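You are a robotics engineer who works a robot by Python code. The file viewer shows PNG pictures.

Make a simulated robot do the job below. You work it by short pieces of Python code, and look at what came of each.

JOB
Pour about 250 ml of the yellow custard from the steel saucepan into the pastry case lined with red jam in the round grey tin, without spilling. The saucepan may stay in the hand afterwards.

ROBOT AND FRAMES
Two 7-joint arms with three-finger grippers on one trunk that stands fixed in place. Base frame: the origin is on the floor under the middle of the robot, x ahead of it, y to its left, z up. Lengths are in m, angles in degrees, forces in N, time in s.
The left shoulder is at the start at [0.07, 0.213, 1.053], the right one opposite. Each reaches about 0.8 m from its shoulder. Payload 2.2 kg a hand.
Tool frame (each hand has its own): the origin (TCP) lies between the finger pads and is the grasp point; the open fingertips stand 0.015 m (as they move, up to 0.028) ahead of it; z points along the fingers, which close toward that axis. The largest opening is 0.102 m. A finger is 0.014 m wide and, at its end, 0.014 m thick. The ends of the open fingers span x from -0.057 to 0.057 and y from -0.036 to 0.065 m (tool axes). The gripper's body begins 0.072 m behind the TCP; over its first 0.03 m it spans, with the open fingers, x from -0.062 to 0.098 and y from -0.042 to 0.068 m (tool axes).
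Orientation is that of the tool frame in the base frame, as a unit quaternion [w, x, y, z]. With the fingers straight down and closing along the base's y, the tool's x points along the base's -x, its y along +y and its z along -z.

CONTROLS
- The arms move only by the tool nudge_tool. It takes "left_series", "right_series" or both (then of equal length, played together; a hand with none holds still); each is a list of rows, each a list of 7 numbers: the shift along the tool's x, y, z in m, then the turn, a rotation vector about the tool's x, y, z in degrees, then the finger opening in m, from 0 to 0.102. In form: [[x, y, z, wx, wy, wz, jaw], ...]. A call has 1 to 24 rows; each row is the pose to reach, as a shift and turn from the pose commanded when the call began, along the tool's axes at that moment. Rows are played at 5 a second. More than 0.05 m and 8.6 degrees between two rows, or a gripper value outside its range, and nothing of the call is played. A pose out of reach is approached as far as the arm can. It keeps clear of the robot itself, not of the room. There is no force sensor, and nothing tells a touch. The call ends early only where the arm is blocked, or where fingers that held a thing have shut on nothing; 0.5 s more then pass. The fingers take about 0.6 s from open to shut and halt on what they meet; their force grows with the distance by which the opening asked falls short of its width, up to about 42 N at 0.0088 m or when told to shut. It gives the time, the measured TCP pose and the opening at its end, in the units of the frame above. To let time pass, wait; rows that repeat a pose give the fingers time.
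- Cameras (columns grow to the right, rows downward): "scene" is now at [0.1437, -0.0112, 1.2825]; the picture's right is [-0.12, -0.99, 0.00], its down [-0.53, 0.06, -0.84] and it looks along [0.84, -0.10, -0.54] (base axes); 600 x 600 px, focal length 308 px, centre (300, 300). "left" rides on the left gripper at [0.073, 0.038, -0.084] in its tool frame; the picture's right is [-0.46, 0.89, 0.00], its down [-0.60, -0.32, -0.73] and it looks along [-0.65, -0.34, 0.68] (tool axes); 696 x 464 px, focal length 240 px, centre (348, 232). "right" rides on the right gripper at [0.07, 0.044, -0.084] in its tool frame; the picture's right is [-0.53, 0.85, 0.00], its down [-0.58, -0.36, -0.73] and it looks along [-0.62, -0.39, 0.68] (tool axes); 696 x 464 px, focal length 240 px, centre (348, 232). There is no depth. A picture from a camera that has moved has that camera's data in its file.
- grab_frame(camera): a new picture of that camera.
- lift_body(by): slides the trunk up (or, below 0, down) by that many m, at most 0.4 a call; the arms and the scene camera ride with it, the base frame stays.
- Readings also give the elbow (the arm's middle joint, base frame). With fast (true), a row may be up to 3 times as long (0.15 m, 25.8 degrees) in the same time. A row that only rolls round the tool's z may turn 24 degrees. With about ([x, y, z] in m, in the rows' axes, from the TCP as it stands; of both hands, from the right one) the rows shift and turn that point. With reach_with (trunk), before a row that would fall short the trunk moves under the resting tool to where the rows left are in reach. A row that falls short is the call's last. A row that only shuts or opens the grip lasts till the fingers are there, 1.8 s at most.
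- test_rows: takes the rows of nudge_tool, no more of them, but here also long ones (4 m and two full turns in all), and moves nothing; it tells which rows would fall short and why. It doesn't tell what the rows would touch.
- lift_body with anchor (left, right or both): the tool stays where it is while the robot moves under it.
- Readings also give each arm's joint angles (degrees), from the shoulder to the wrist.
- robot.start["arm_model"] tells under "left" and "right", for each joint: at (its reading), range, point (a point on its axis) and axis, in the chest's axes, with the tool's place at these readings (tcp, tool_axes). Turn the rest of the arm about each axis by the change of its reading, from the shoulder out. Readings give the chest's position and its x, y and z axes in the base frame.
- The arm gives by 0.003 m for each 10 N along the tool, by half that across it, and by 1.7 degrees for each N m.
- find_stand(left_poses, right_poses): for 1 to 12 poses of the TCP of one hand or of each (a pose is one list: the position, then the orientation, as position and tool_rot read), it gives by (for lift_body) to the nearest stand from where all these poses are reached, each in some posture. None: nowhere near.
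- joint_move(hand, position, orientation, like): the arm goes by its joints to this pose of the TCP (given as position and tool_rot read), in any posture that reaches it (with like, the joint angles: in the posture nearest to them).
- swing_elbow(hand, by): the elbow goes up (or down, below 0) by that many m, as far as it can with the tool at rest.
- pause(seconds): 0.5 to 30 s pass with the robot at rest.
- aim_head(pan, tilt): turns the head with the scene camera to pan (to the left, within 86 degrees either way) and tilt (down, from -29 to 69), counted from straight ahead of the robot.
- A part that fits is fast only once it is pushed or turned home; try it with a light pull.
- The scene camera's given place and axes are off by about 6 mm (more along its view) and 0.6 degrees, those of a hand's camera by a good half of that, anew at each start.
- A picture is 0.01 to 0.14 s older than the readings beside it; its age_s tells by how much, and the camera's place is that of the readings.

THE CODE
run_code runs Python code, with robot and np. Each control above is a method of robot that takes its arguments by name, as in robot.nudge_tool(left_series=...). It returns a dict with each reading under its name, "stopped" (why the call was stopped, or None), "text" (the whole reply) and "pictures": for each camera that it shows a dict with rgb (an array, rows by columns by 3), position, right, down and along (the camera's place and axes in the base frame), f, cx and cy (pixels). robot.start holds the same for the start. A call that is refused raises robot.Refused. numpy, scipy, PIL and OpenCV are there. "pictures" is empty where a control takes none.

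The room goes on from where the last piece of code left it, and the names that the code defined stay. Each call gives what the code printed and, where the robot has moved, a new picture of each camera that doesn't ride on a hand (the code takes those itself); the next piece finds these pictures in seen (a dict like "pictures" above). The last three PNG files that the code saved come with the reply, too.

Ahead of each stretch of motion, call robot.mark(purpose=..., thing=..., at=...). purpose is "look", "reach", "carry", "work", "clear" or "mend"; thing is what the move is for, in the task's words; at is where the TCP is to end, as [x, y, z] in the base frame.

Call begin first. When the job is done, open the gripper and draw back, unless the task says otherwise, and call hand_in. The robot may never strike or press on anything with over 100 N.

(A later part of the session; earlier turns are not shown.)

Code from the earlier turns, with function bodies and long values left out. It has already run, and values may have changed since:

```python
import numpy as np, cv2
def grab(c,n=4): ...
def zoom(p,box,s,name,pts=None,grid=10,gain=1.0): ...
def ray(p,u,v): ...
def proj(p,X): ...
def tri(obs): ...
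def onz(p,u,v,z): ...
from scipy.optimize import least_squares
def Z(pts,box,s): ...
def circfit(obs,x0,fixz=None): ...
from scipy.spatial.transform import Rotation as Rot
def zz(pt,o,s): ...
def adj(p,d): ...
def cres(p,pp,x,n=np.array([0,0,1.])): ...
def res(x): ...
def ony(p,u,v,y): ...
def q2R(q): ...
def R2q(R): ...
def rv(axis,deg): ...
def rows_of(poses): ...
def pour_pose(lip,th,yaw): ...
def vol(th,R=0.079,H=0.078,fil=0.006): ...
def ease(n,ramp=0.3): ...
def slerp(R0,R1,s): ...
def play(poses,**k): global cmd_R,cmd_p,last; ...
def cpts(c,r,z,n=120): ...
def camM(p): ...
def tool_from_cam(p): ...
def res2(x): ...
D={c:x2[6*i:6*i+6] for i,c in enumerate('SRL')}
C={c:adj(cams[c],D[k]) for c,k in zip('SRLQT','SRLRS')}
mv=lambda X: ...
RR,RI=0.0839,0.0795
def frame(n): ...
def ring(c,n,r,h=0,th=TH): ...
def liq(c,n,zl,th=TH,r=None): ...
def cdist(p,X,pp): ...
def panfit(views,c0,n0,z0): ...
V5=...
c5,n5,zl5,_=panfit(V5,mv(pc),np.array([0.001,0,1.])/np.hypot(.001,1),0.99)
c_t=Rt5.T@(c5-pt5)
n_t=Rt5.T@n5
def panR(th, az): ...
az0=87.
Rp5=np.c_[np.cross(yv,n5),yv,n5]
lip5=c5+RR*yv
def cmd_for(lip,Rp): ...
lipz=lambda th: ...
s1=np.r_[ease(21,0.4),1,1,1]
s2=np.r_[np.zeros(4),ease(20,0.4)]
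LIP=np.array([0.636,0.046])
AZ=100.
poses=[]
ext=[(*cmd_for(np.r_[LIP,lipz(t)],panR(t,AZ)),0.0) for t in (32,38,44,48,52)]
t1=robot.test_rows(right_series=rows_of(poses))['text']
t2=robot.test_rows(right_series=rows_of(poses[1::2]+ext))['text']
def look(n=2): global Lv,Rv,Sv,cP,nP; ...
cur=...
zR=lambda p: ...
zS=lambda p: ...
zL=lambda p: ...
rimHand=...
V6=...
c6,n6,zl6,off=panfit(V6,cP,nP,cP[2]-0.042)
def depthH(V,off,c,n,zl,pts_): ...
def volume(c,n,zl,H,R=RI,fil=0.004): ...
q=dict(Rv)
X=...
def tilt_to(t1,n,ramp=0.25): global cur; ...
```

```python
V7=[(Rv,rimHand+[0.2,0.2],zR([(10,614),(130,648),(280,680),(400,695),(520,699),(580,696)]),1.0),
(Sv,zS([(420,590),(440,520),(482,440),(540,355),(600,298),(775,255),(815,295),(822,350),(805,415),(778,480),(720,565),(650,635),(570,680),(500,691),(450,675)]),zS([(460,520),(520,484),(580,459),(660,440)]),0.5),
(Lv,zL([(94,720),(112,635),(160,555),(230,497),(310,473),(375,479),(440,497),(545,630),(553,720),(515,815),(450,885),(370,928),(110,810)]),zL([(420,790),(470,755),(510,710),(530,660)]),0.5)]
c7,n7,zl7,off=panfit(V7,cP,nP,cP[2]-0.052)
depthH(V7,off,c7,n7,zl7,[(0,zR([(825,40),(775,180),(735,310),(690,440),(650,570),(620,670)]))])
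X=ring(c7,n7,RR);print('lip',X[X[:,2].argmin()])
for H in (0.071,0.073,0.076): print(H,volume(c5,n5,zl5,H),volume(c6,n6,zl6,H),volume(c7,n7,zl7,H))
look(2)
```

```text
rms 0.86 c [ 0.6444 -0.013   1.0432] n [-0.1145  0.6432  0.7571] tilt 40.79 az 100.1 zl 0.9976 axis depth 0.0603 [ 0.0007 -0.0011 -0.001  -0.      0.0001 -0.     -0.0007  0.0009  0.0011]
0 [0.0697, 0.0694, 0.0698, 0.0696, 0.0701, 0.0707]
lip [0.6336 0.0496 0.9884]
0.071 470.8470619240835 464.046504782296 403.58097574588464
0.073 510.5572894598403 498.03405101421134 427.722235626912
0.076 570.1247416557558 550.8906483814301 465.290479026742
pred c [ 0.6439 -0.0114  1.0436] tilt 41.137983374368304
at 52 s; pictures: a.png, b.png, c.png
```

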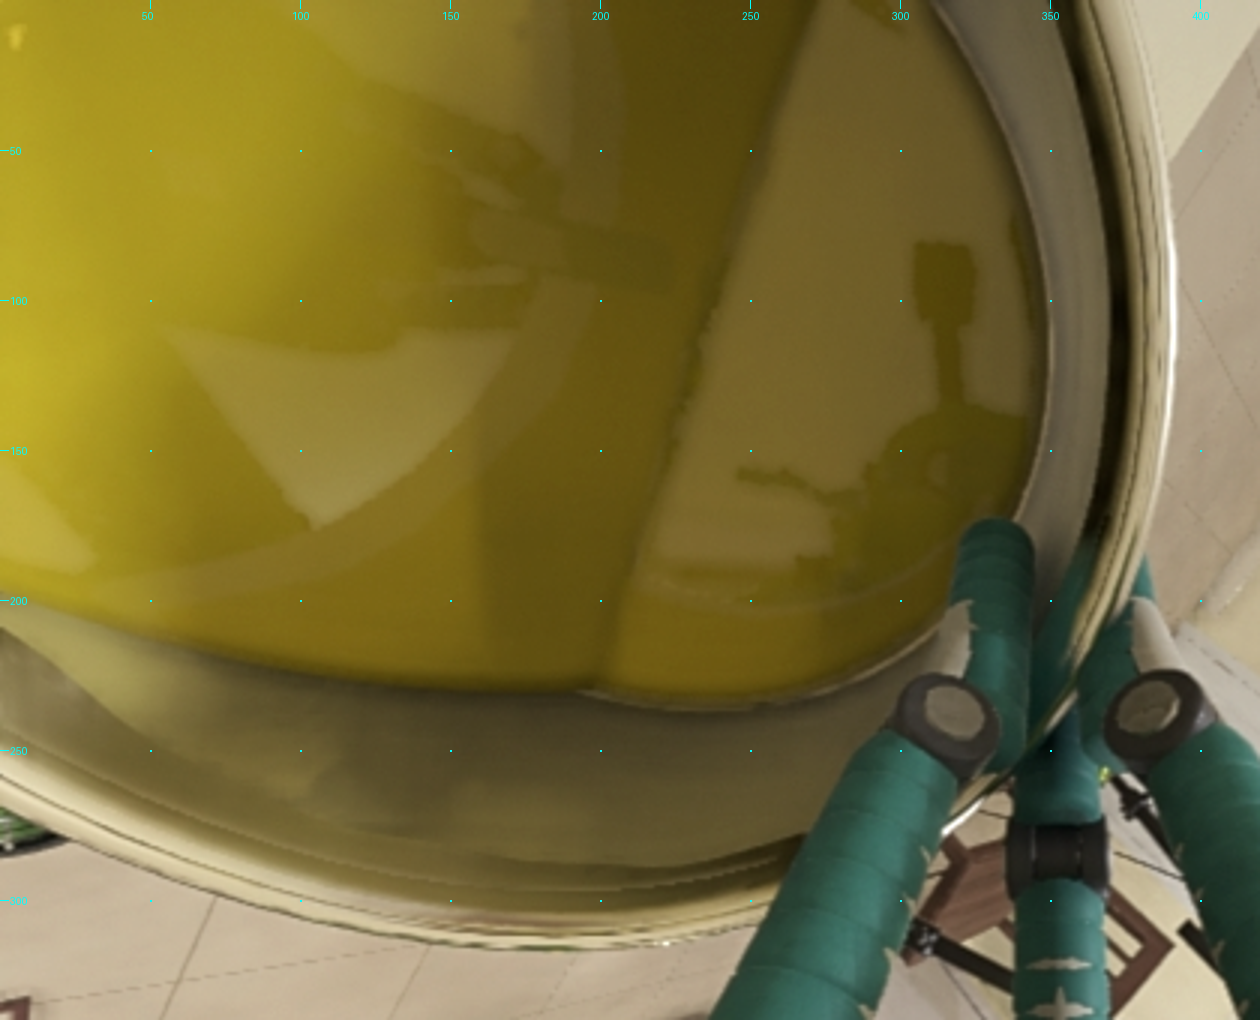

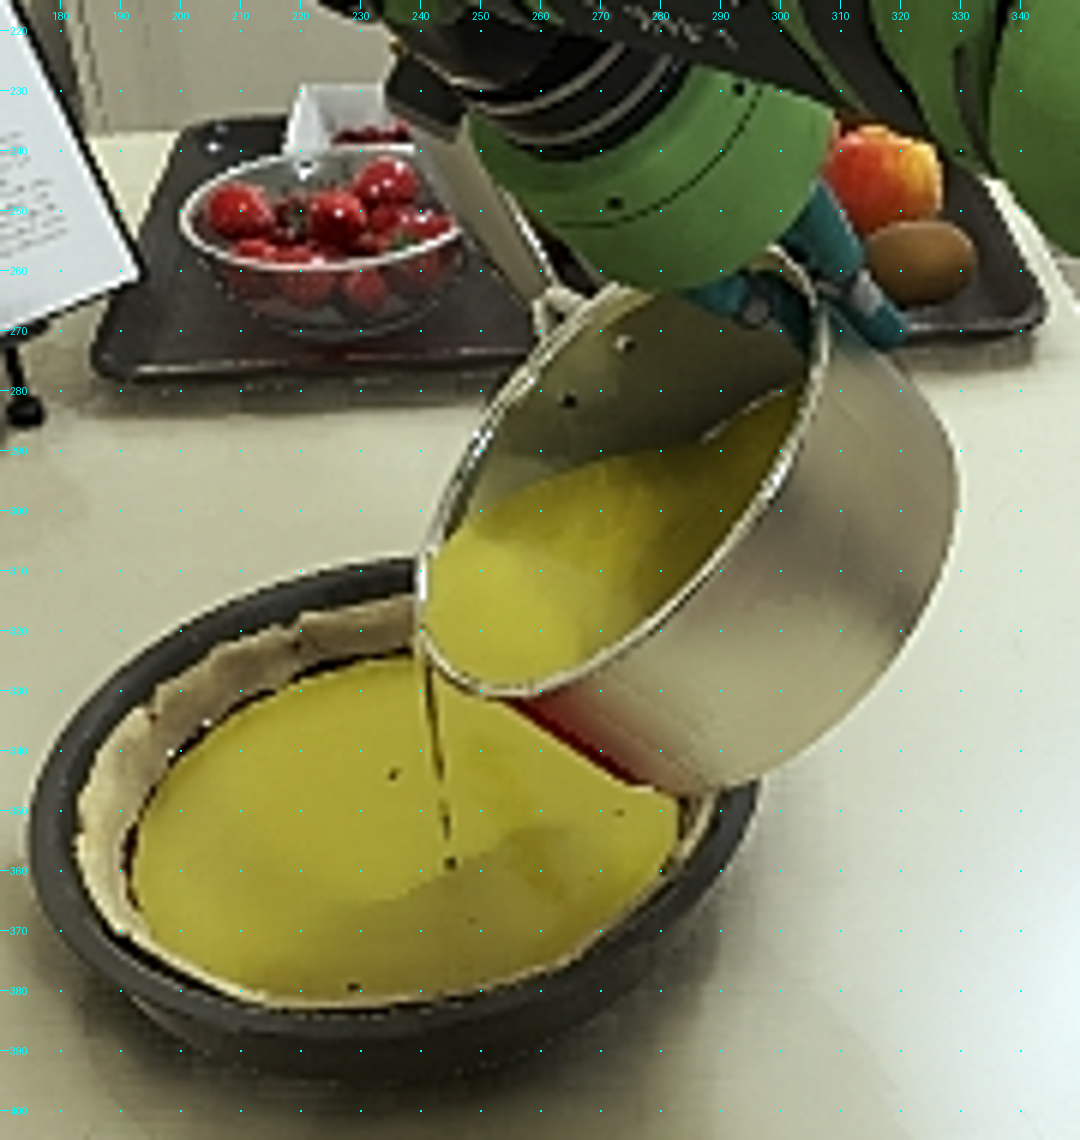

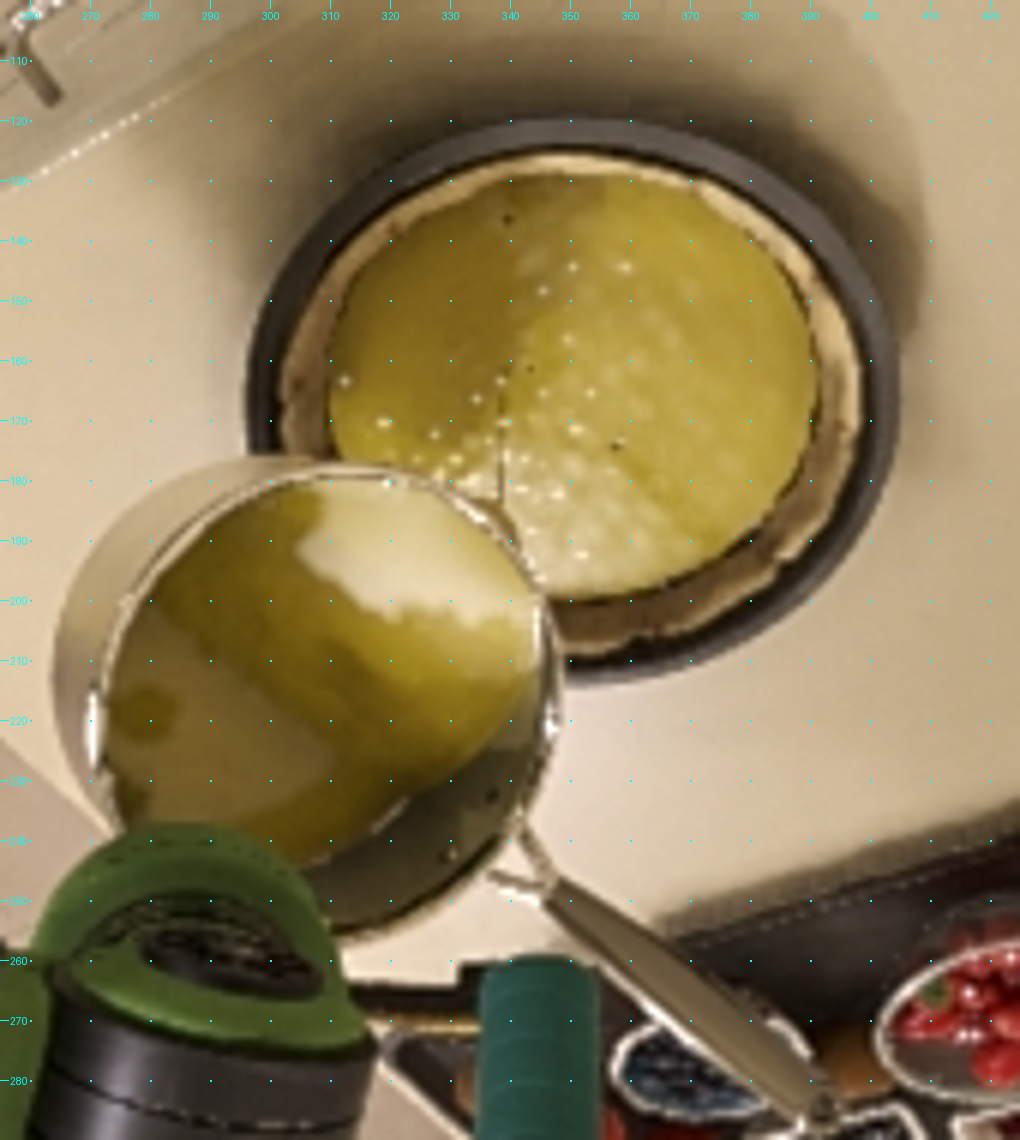

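```python
V8=[(Rv,rimHand+[0.2,0.2],zR([(10,597),(130,633),(280,668),(400,685),(520,691),(570,690)]),1.0),
(Sv,V7[1][1],zS([(460,526),(520,489),(580,465),(660,446)]),0.5),(Lv,V7[2][1],zL([(420,785),(470,750),(510,705)]),0.5)]
ST=[dict(V=V5,c=c5,n=n5,z=zl5,B=[]),
dict(V=V6,c=c6,n=n6,z=zl6,B=[(0,zR([(995,175),(940,295),(880,430),(820,565),(770,680)])),(2,zL([(110,665),(200,732),(290,800)]))]),
dict(V=V7,c=c7,n=n7,z=zl7,B=[(0,zR([(825,40),(775,180),(735,310),(690,440),(650,570),(620,670)]))]),
dict(V=V8,c=c7,n=n7,z=zl7-0.002,B=[(0,zR([(800,40),(752,180),(712,310),(672,440),(632,570),(603,670)]))])]
TH=np.linspace(0,2*np.pi,721)
def joint(ST):
    K=15
    def un(x,i):
        y=x[2+K*i:2+K*i+K];return y[:3],Rot.from_rotvec([y[3],y[4],0]).apply([0,0,1.]),y[5],y[6:].reshape(3,3)
    def rs(x):
        o=[(x[0]-0.0795)/0.0005];rel=[]
        for i,s in enumerate(ST):
            c,n,zl,off=un(x,i);o+=list(off.ravel()/0.001);qs=[]
            for k,(p,rp,lp,w) in enumerate(s['V']):
                q=dict(p);q['position']=p['position']+off[k];qs.append(q)
                if len(rp):o+=list(cdist(q,ring(c,n,RR),rp)/w)
                if len(lp):o+=list(cdist(q,liq(c,n,zl,r=x[0]),lp)/w)
            for k,pp in s['B']: o+=[((c-onz(qs[k],*a,zl))@n-x[1])/(0.0007 if k==0 else 0.0015) for a in pp]
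            M=camM(qs[0]);rel.append(np.r_[M.T@(c-qs[0]['position'])/0.0002,M.T@n/0.002])
        for i in range(1,len(ST)): o+=list((rel[i]-rel[i-1])/(3 if i==1 else 1))
        o.append((volume(*un(x,0)[:3],x[1],x[0])-volume(*un(x,1)[:3],x[1],x[0]))/5)
        return np.array(o)
    x0=[RI,0.071]
    for s in ST:
        ax=np.cross([0,0,1.],s['n']);ax=ax/np.linalg.norm(ax)*np.arccos(s['n'][2]);x0+=list(np.r_[s['c'],ax[:2],s['z'],np.zeros(9)])
    r=least_squares(rs,np.array(x0),x_scale=0.01,loss='soft_l1',max_nfev=12);x=r.x
    print('rms',np.sqrt(np.mean(r.fun**2)),'RI,H',x[:2]);out=[]
    for i in range(len(ST)):
        c,n,zl,off=un(x,i);out.append((c,n,zl))
        print(i,'tilt %.2f depth %.4f head %.4f V %.0f'%(np.degrees(np.arccos(n[2])),(c[2]-zl)/n[2],zl-ring(c,n,RR)[:,2].min(),volume(c,n,zl,x[1],x[0])))
    return x[:2],out
(RIj,Hj),outs=joint(ST)
for t in range(44,60,2):
    n_=panR(t,100)[:,2];print(t,[round(volume(np.zeros(3),n_,h-RR*np.sin(np.radians(t)),Hj,RIj)) for h in (0.004,0.006,0.008,0.010)])
def pose_at(t):
    s=np.clip((t-42)/13,0,1.3)
    return (*cmd_for(np.r_[LIP+s*np.array([-0.005,-0.002]),lipz(t)],panR(t,AZ+4*s)),0.0)
print(robot.test_rows(right_series=rows_of([pose_at(t) for t in np.arange(43,60,1.)]))['text'])
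```

```text
rms 0.8174922340065408 RI,H [0.0789 0.0696]
0 tilt 0.99 depth 0.0466 head -0.0451 V 449
1 tilt 26.28 depth 0.0477 head -0.0056 V 449
2 tilt 41.05 depth 0.0598 head 0.0100 V 388
3 tilt 40.98 depth 0.0628 head 0.0076 V 354
44 [261, 286, 312, 339]
46 [236, 260, 284, 309]
48 [213, 235, 259, 283]
50 [192, 213, 235, 258]
52 [173, 193, 214, 235]
54 [155, 174, 194, 214]
56 [138, 156, 175, 195]
58 [123, 140, 158, 177]
every row is in reach
at 56 s; pictures: scene
```

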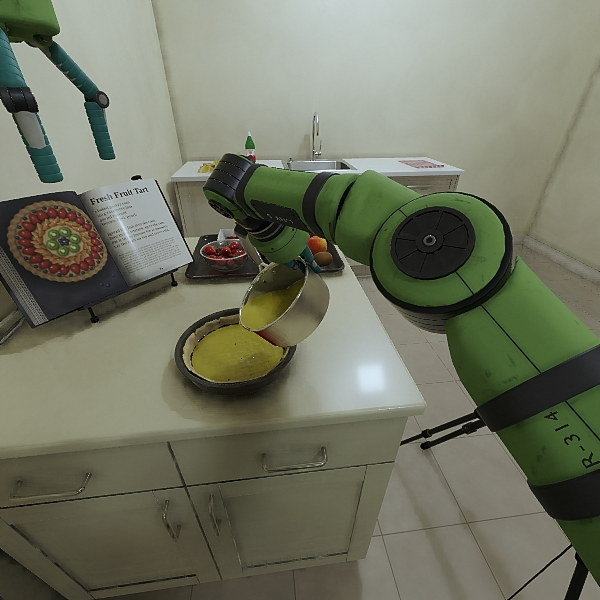

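```python
R9=adj(grab('right',1),D['R'])
def tilt_to(t1,n,ramp=0.25):
    global cur
    ps=[pose_at(t) for t in cur+(t1-cur)*ease(n,ramp)]
    robot.mark(purpose='work',thing='pour the yellow custard into the pastry case',at=[float(v) for v in ps[-1][0]])
    play(ps);cur=t1
tilt_to(52,14,0.2)
r_=robot.pause(seconds=4.0);print(r_['t'])
look(1)
```

```text
t: 62.9
left_position: [0.4476, 0.173, 1.3122]
left_tool_rot: [-0.001, 0.0, 1.0, -0.001]
left_gripper_width: 0.0997
left_joint angles: [154.7, 11.6, -138.9, 49.2, 152.6, -115.0, 23.3]
left_elbow: [0.2184, 0.2524, 1.3858]
right_position: [0.6534, -0.0615, 1.1032]
right_tool_rot: [0.42, 0.669, 0.612, -0.03]
right_gripper_width: 0.006
right_joint angles: [115.1, -14.9, -123.6, 37.2, -93.6, 92.9, -41.6]
right_elbow: [0.3323, -0.1104, 1.2306]
right joints allow a turn about the tool's z of: [210.0, -130.0]
trunk travel left (down, up): [-0.66, 0.28]
chest position: [0.0009, -0.0003, 1.1229]
chest axes: [[1.0, 0.0, -0.0015], [0.0, 1.0, 0.0], [0.0015, 0.0, 1.0]]
head pan, tilt: [-6.8, 32.4]
err [ 0.0012 -0.0008 -0.0026] [-0.4825  0.3296  0.0396]
67.2
pred c [ 0.6408 -0.0019  1.0429] tilt 50.516139849845864
at 67 s; pictures: scene, a.png, b.png, c.png
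```

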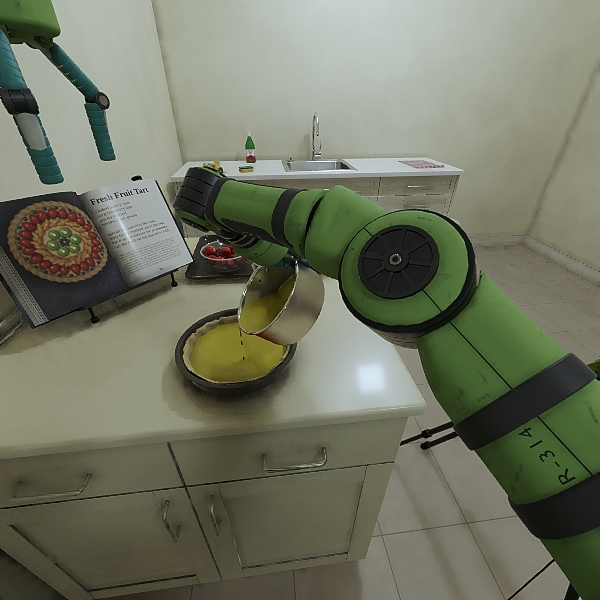

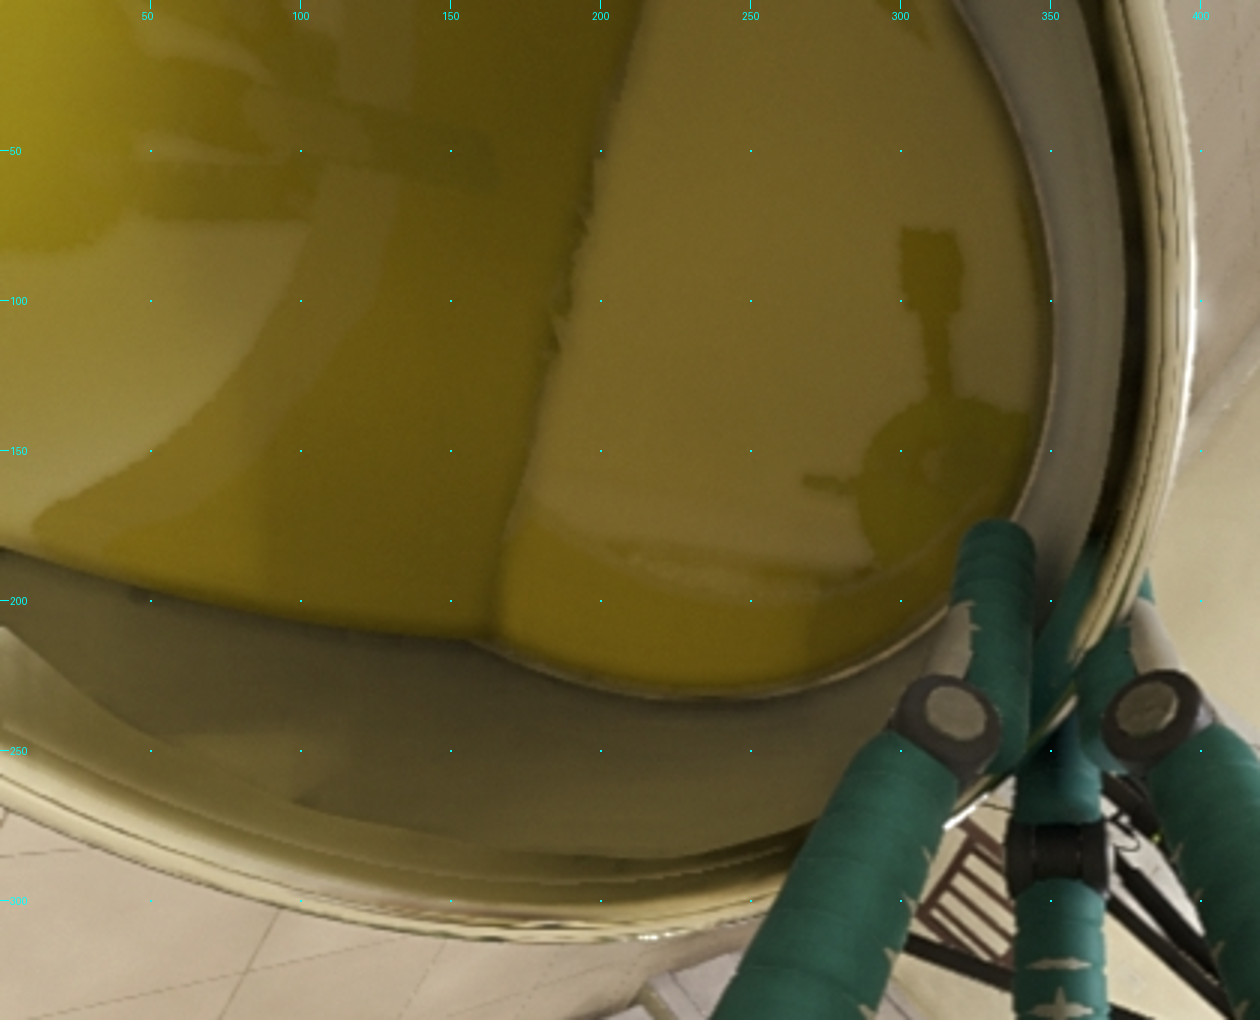

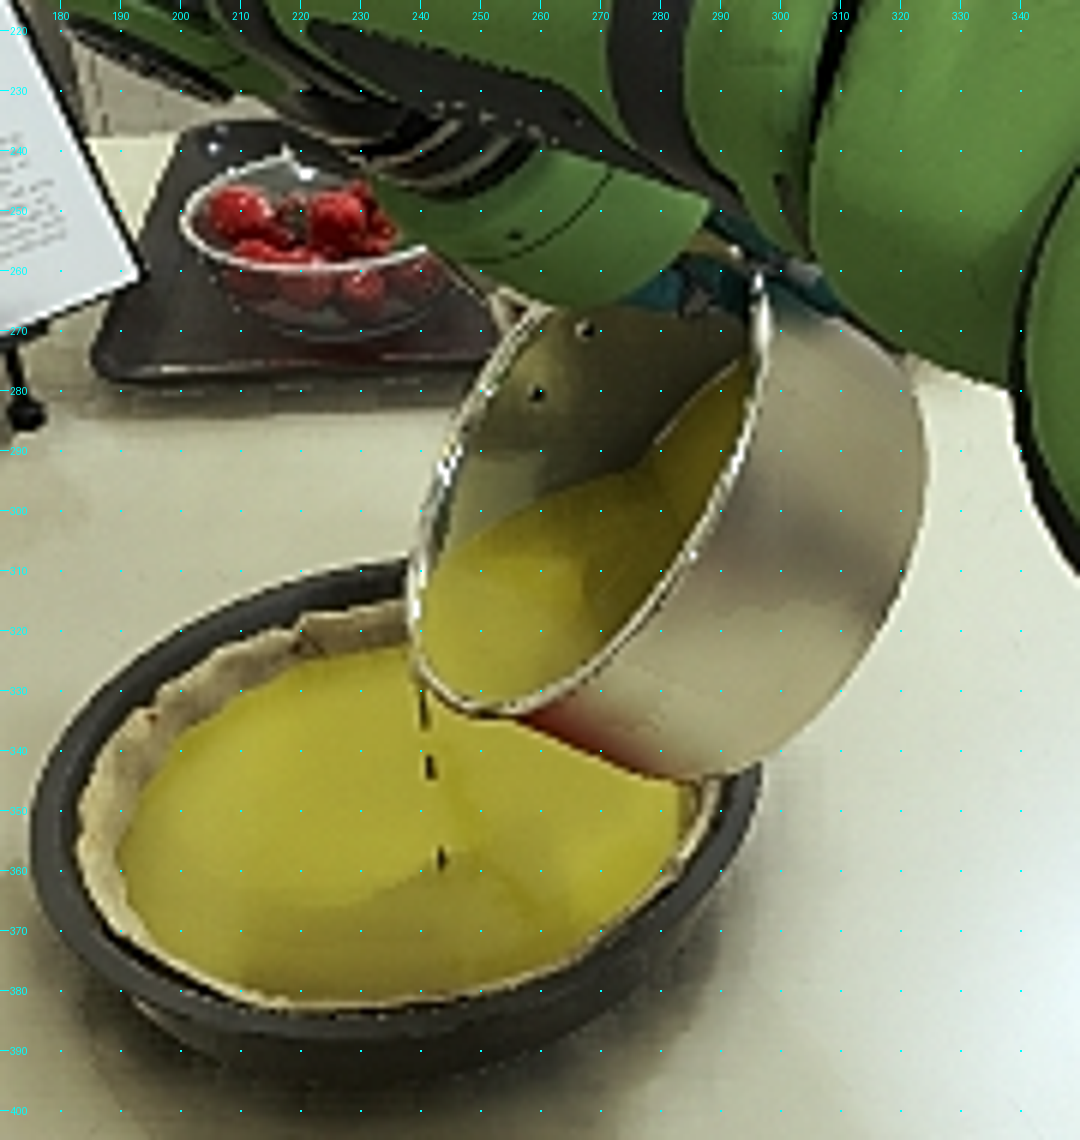

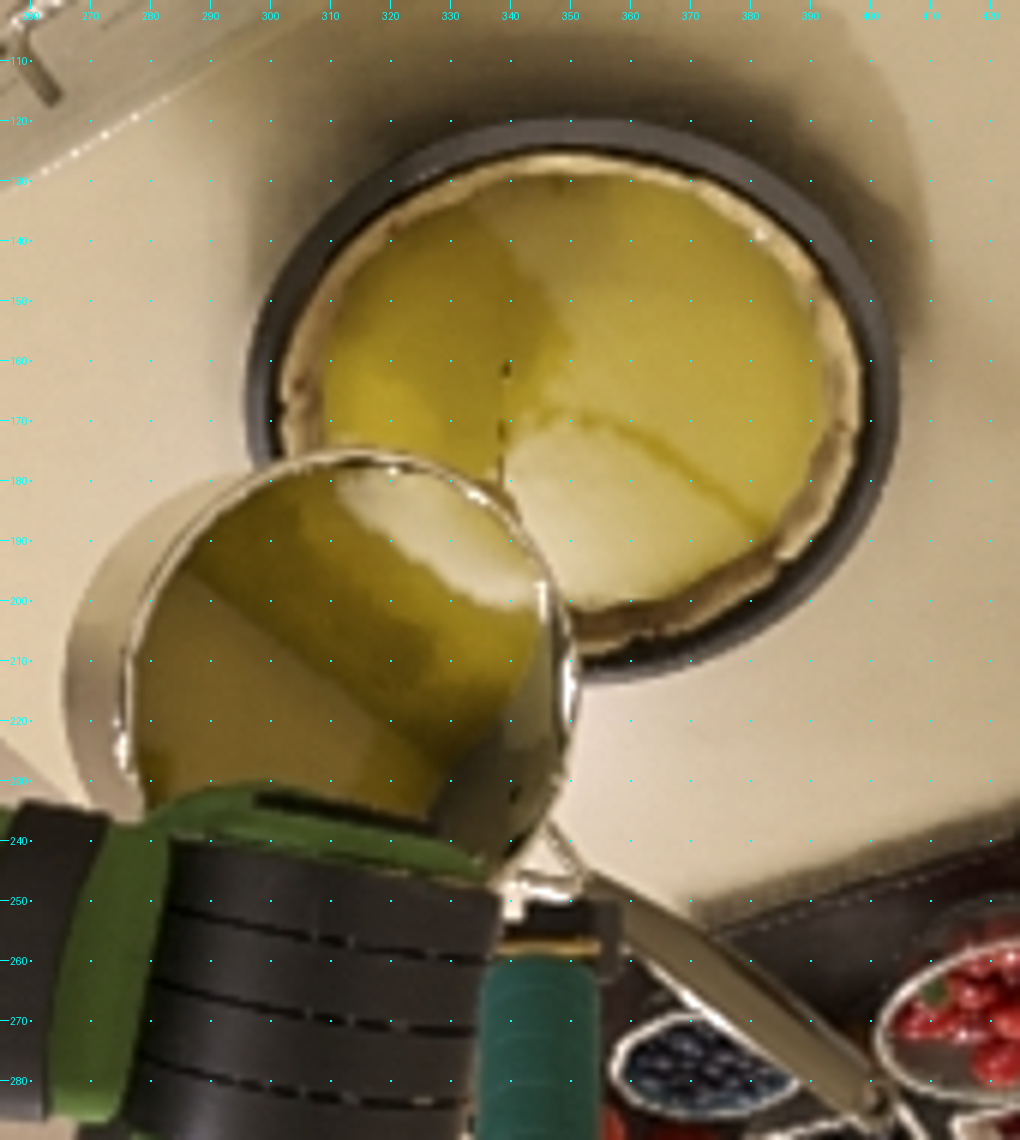

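```python
V10=[(Rv,zR([(30,803),(150,853),(300,901),(450,927),(600,935),(720,920),(975,808),(1110,630),(1158,500),(1186,350),(1185,200),(1158,30)]),zR([(10,551),(130,584),(280,617),(380,631),(450,638)]),1.0),
(Sv,zS([(414,600),(424,530),(445,465),(478,395),(525,322),(737,252),(758,290),(761,340),(753,400),(733,470),(692,555),(640,630),(570,690),(500,712),(450,703),(420,665)]),zS([(460,548),(520,510),(580,483),(625,471)]),0.5),
(Lv,zL([(124,745),(127,670),(155,585),(205,515),(280,467),(350,454),(420,466),(476,495),(530,555),(565,635),(570,695),(558,780),(520,850)]),zL([(460,752),(490,715),(520,668)]),0.5)]
RI=RIj
c10,n10,zl10,off=panfit(V10,cP,nP,cP[2]-0.058)
B10=[(0,zR([(630,40),(596,180),(560,310),(530,440),(503,560),(492,620)])),(2,zL([(200,580),(300,655),(410,745)]))]
depthH(V10,off,c10,n10,zl10,B10)
X=ring(c10,n10,RR);print('lip',X[X[:,2].argmin()],'V',volume(c10,n10,zl10,Hj,RIj))
# level in the case
eS=zS([(122,880),(135,805),(175,740),(240,692),(320,657),(400,648),(678,820),(150,935)])
eL=zL([(323,400),(335,320),(822,400),(808,480),(770,535),(700,577),(600,608),(805,310)])
print(circfit([(Sv,eS),(Lv,eL)],[0.661,0.065,0.89,0.10]))
eS7=zS([(137,880),(150,820),(190,755),(250,708),(320,675),(400,658),(670,830),(165,935)])
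eL7=zL([(331,400),(340,325),(813,400),(795,470),(760,520),(690,568),(600,595),(797,310)])
print(circfit([(V7[1][0],eS7),(V7[2][0],eL7)],[0.661,0.065,0.885,0.10]))
print('jam',[tri([(C['S'],*zz(a,(160,275),8)),(C['L'],*zz(b_,(285,125),8))])[0] for a,b_ in [((505,475),(560,383)),((440,338),(735,517)),((370,415),(735,408))]])
```

```text
rms 0.59 c [ 0.6431 -0.0015  1.0449] n [-0.1796  0.7383  0.6501] tilt 49.45 az 103.7 zl 0.9886 axis depth 0.0866 [-0.     -0.0015 -0.0004  0.0004  0.0002  0.0001 -0.0003  0.0008  0.0002]
0 [0.0701, 0.0701, 0.0694, 0.0695, 0.0698, 0.0702]
2 [0.0688, 0.0689, 0.0713]
lip [0.6303 0.0515 0.9811] V 235.07810558483416
(array([0.663 , 0.0671, 0.8906, 0.1001]), np.float64(0.5495881287061214))
(array([0.664 , 0.0659, 0.8837, 0.0968]), np.float64(0.4298657114381145))
jam [array([0.6373, 0.0888, 0.8843]), array([0.7028, 0.1125, 0.8809]), array([0.6682, 0.1266, 0.8821])]
at 67 s; pictures: none, as the robot has not moved
```

```python
tilt_to(55,5,0.4)
r_=robot.pause(seconds=3.0);print(r_['t'])
look(1)
```

```text
t: 68.7
left_position: [0.4457, 0.1711, 1.3108]
left_tool_rot: [-0.001, 0.0, 1.0, -0.001]
left_gripper_width: 0.0997
left_joint angles: [154.7, 11.5, -138.9, 49.1, 152.6, -115.1, 23.3]
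left_elbow: [0.2184, 0.2524, 1.3858]
right_position: [0.6516, -0.0559, 1.1053]
right_tool_rot: [0.441, 0.652, 0.616, -0.037]
right_gripper_width: 0.006
right_joint angles: [114.2, -15.7, -121.5, 37.4, -98.2, 94.4, -42.2]
right_elbow: [0.3333, -0.1103, 1.2226]
right joints allow a turn about the tool's z of: [210.0, -130.0]
trunk travel left (down, up): [-0.66, 0.28]
chest position: [0.0016, -0.0005, 1.1231]
chest axes: [[1.0, 0.0, -0.0013], [0.0, 1.0, -0.0001], [0.0013, 0.0001, 1.0]]
head pan, tilt: [-6.8, 32.4]
err [ 0.0005 -0.0018 -0.0025] [-0.4802  0.3469  0.3282]
72.0
pred c [0.6377 0.0021 1.0428] tilt 53.374888306397374
at 74 s; pictures: scene, a.png, b.png, c.png
```

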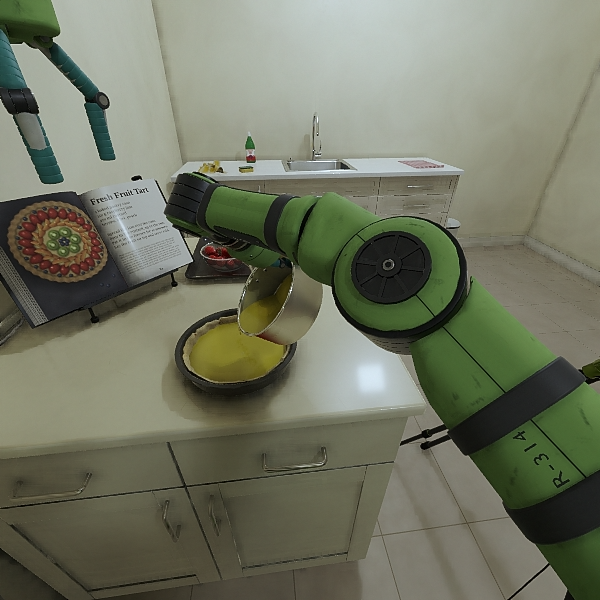

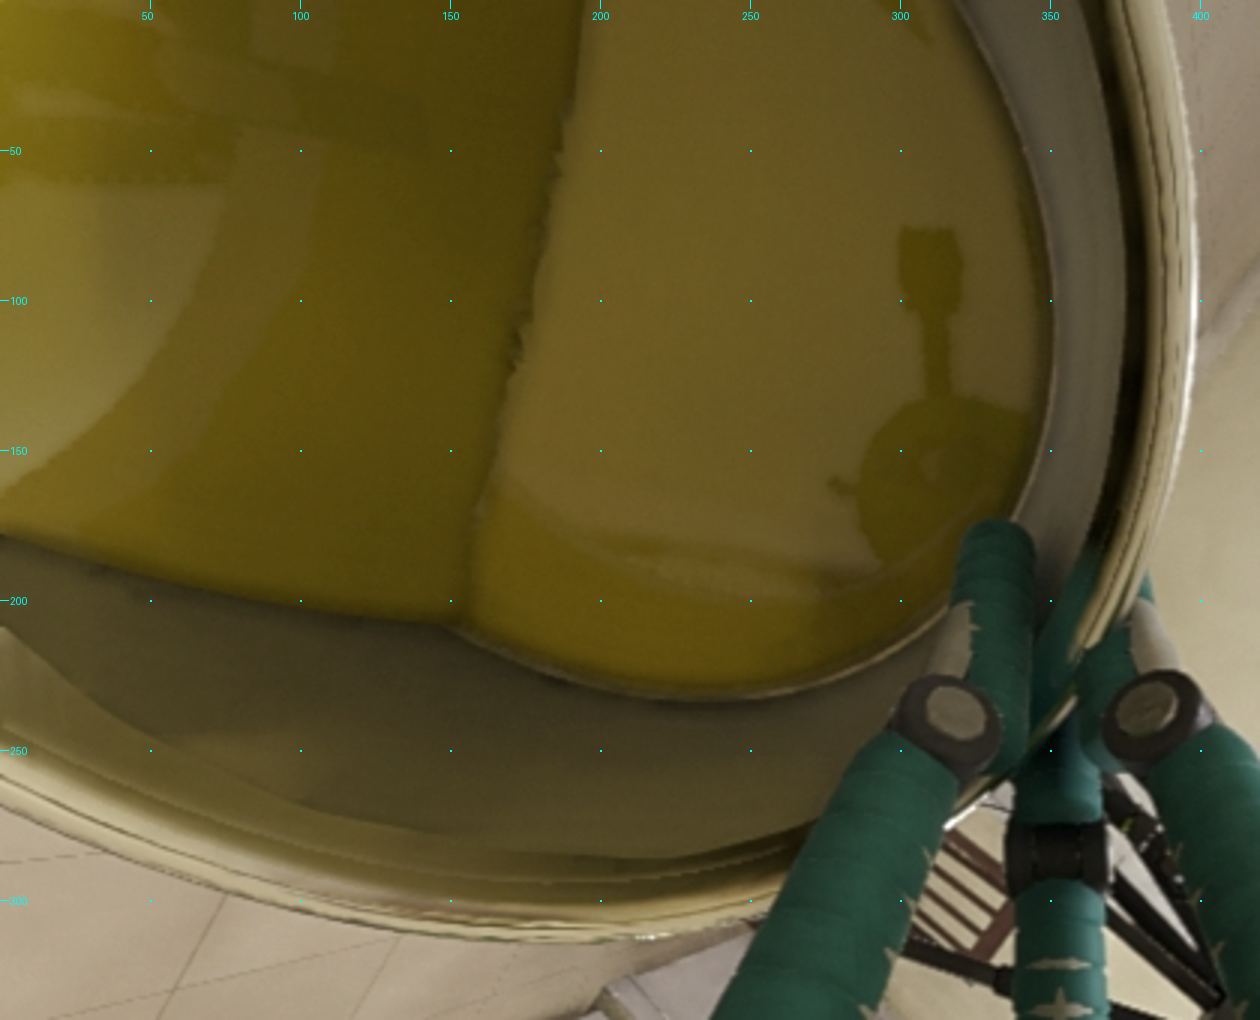

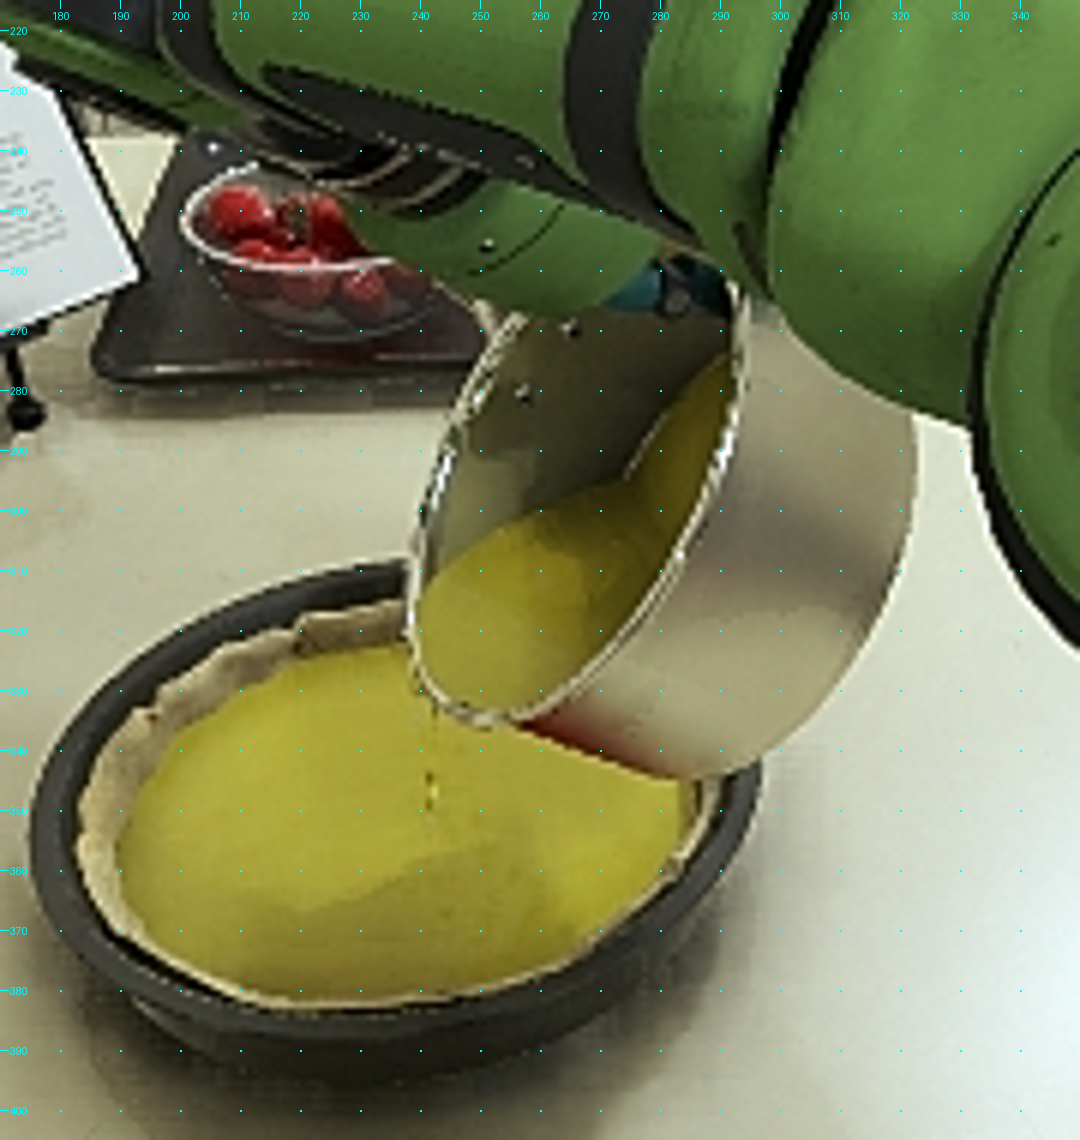

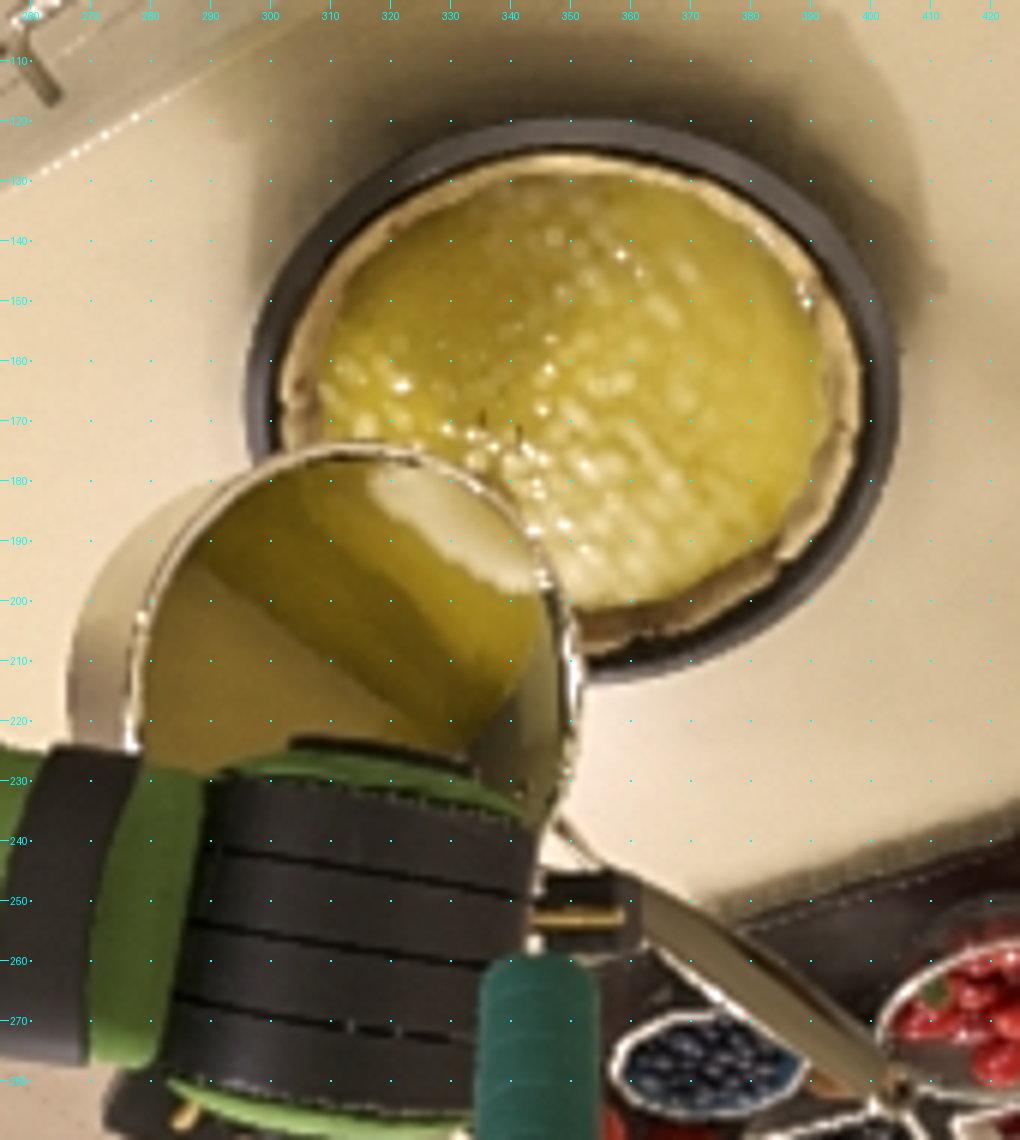

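```python
V11=[(Rv,V10[0][1]+[0.2,0],zR([(10,538),(130,570),(280,604),(380,619),(430,624)]),1.0),
(Sv,zS([(411,600),(422,530),(443,465),(472,395),(510,325),(736,300),(738,360),(727,440),(706,505),(675,570),(625,642),(560,697),(485,719),(445,705),(418,665)]),zS([(450,562),(510,522),(570,495),(615,480)]),0.5),
(Lv,zL([(131,730),(141,625),(165,565),(215,500),(285,459),(350,447),(410,453),(480,488),(530,545),(568,635),(574,695),(563,775)]),zL([(480,718),(505,688),(527,645)]),0.5)]
c11,n11,zl11,off=panfit(V11,cP,nP,cP[2]-0.060)
B11=[(0,zR([(578,40),(553,180),(527,310),(497,440),(474,560),(466,610)])),(2,zL([(210,572),(320,655),(430,738)]))]
depthH(V11,off,c11,n11,zl11,B11)
X=ring(c11,n11,RR);print('lip',X[X[:,2].argmin()],'V',volume(c11,n11,zl11,Hj,RIj))
```

```text
rms 0.64 c [0.6409 0.0022 1.0449] n [-0.1936  0.7674  0.6113] tilt 52.32 az 104.2 zl 0.9866 axis depth 0.0955 [ 0.0004 -0.0015 -0.0001  0.      0.0004  0.     -0.0005  0.0005  0.    ]
0 [0.0681, 0.069, 0.0695, 0.0695, 0.0703, 0.0709]
2 [0.069, 0.0693, 0.0698]
lip [0.6282 0.0519 0.9785] V 210.5561062594779
at 74 s; pictures: none, as the robot has not moved
```

```python
tilt_to(56.3,3,0.4)
r_=robot.pause(seconds=3.0)
R12=adj(grab('right',1),D['R'])
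tilt_to(22,16,0.35)
look(1)
zoom(R12,(0,0,420,340),3,'d.png',grid=50,gain=1.15)
zoom(Rv,(0,0,420,340),3,'a.png',grid=50,gain=1.15)
zoom(Sv,(170,215,350,405),6,'b.png',gain=1.3)
zoom(Lv,(255,100,425,290),6,'c.png',gain=1.2)
```

```text
t: 74.8
left_position: [0.4458, 0.171, 1.3108]
left_tool_rot: [-0.001, 0.0, 1.0, -0.001]
left_gripper_width: 0.0997
left_joint angles: [154.7, 11.5, -138.9, 49.1, 152.6, -115.1, 23.3]
left_elbow: [0.2184, 0.2524, 1.3858]
right_position: [0.6514, -0.0521, 1.1073]
right_tool_rot: [0.449, 0.649, 0.613, -0.041]
right_gripper_width: 0.006
right_joint angles: [113.9, -16.9, -122.1, 36.2, -98.8, 94.7, -42.6]
right_elbow: [0.3353, -0.1015, 1.222]
right joints allow a turn about the tool's z of: [210.0, -130.0]
trunk travel left (down, up): [-0.66, 0.28]
chest position: [0.0016, -0.0005, 1.1231]
chest axes: [[1.0, 0.0, -0.0013], [0.0, 1.0, -0.0001], [0.0013, 0.0001, 1.0]]
head pan, tilt: [-6.8, 32.4]
err [ 0.0009 -0.0009 -0.0013] [-0.2648  0.2612 -0.2608]
t: 82.9
left_position: [0.4458, 0.1708, 1.3107]
left_tool_rot: [-0.001, 0.0, 1.0, -0.001]
left_gripper_width: 0.0997
left_joint angles: [154.6, 11.5, -138.9, 49.1, 152.5, -115.1, 23.3]
left_elbow: [0.2184, 0.2524, 1.3858]
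right_position: [0.6596, -0.1098, 1.0593]
right_tool_rot: [0.204, 0.769, 0.6, 0.082]
right_gripper_width: 0.006
right_joint angles: [112.6, 7.8, -109.0, 52.1, -87.0, 83.8, -34.0]
right_elbow: [0.3538, -0.2277, 1.2286]
right joints allow a turn about the tool's z of: [200.0, -130.0]
trunk travel left (down, up): [-0.66, 0.28]
chest position: [0.0017, -0.0007, 1.1231]
chest axes: [[1.0, 0.0, -0.0014], [0.0, 1.0, 0.0001], [0.0014, -0.0001, 1.0]]
head pan, tilt: [-6.8, 32.4]
err [ 0.0006 -0.0006 -0.0007] [-0.332   0.0786 -0.1365]
pred c [ 0.6458 -0.0284  1.0393] tilt 20.41336284046578
at 83 s; pictures: scene, a.png, b.png, c.png
```

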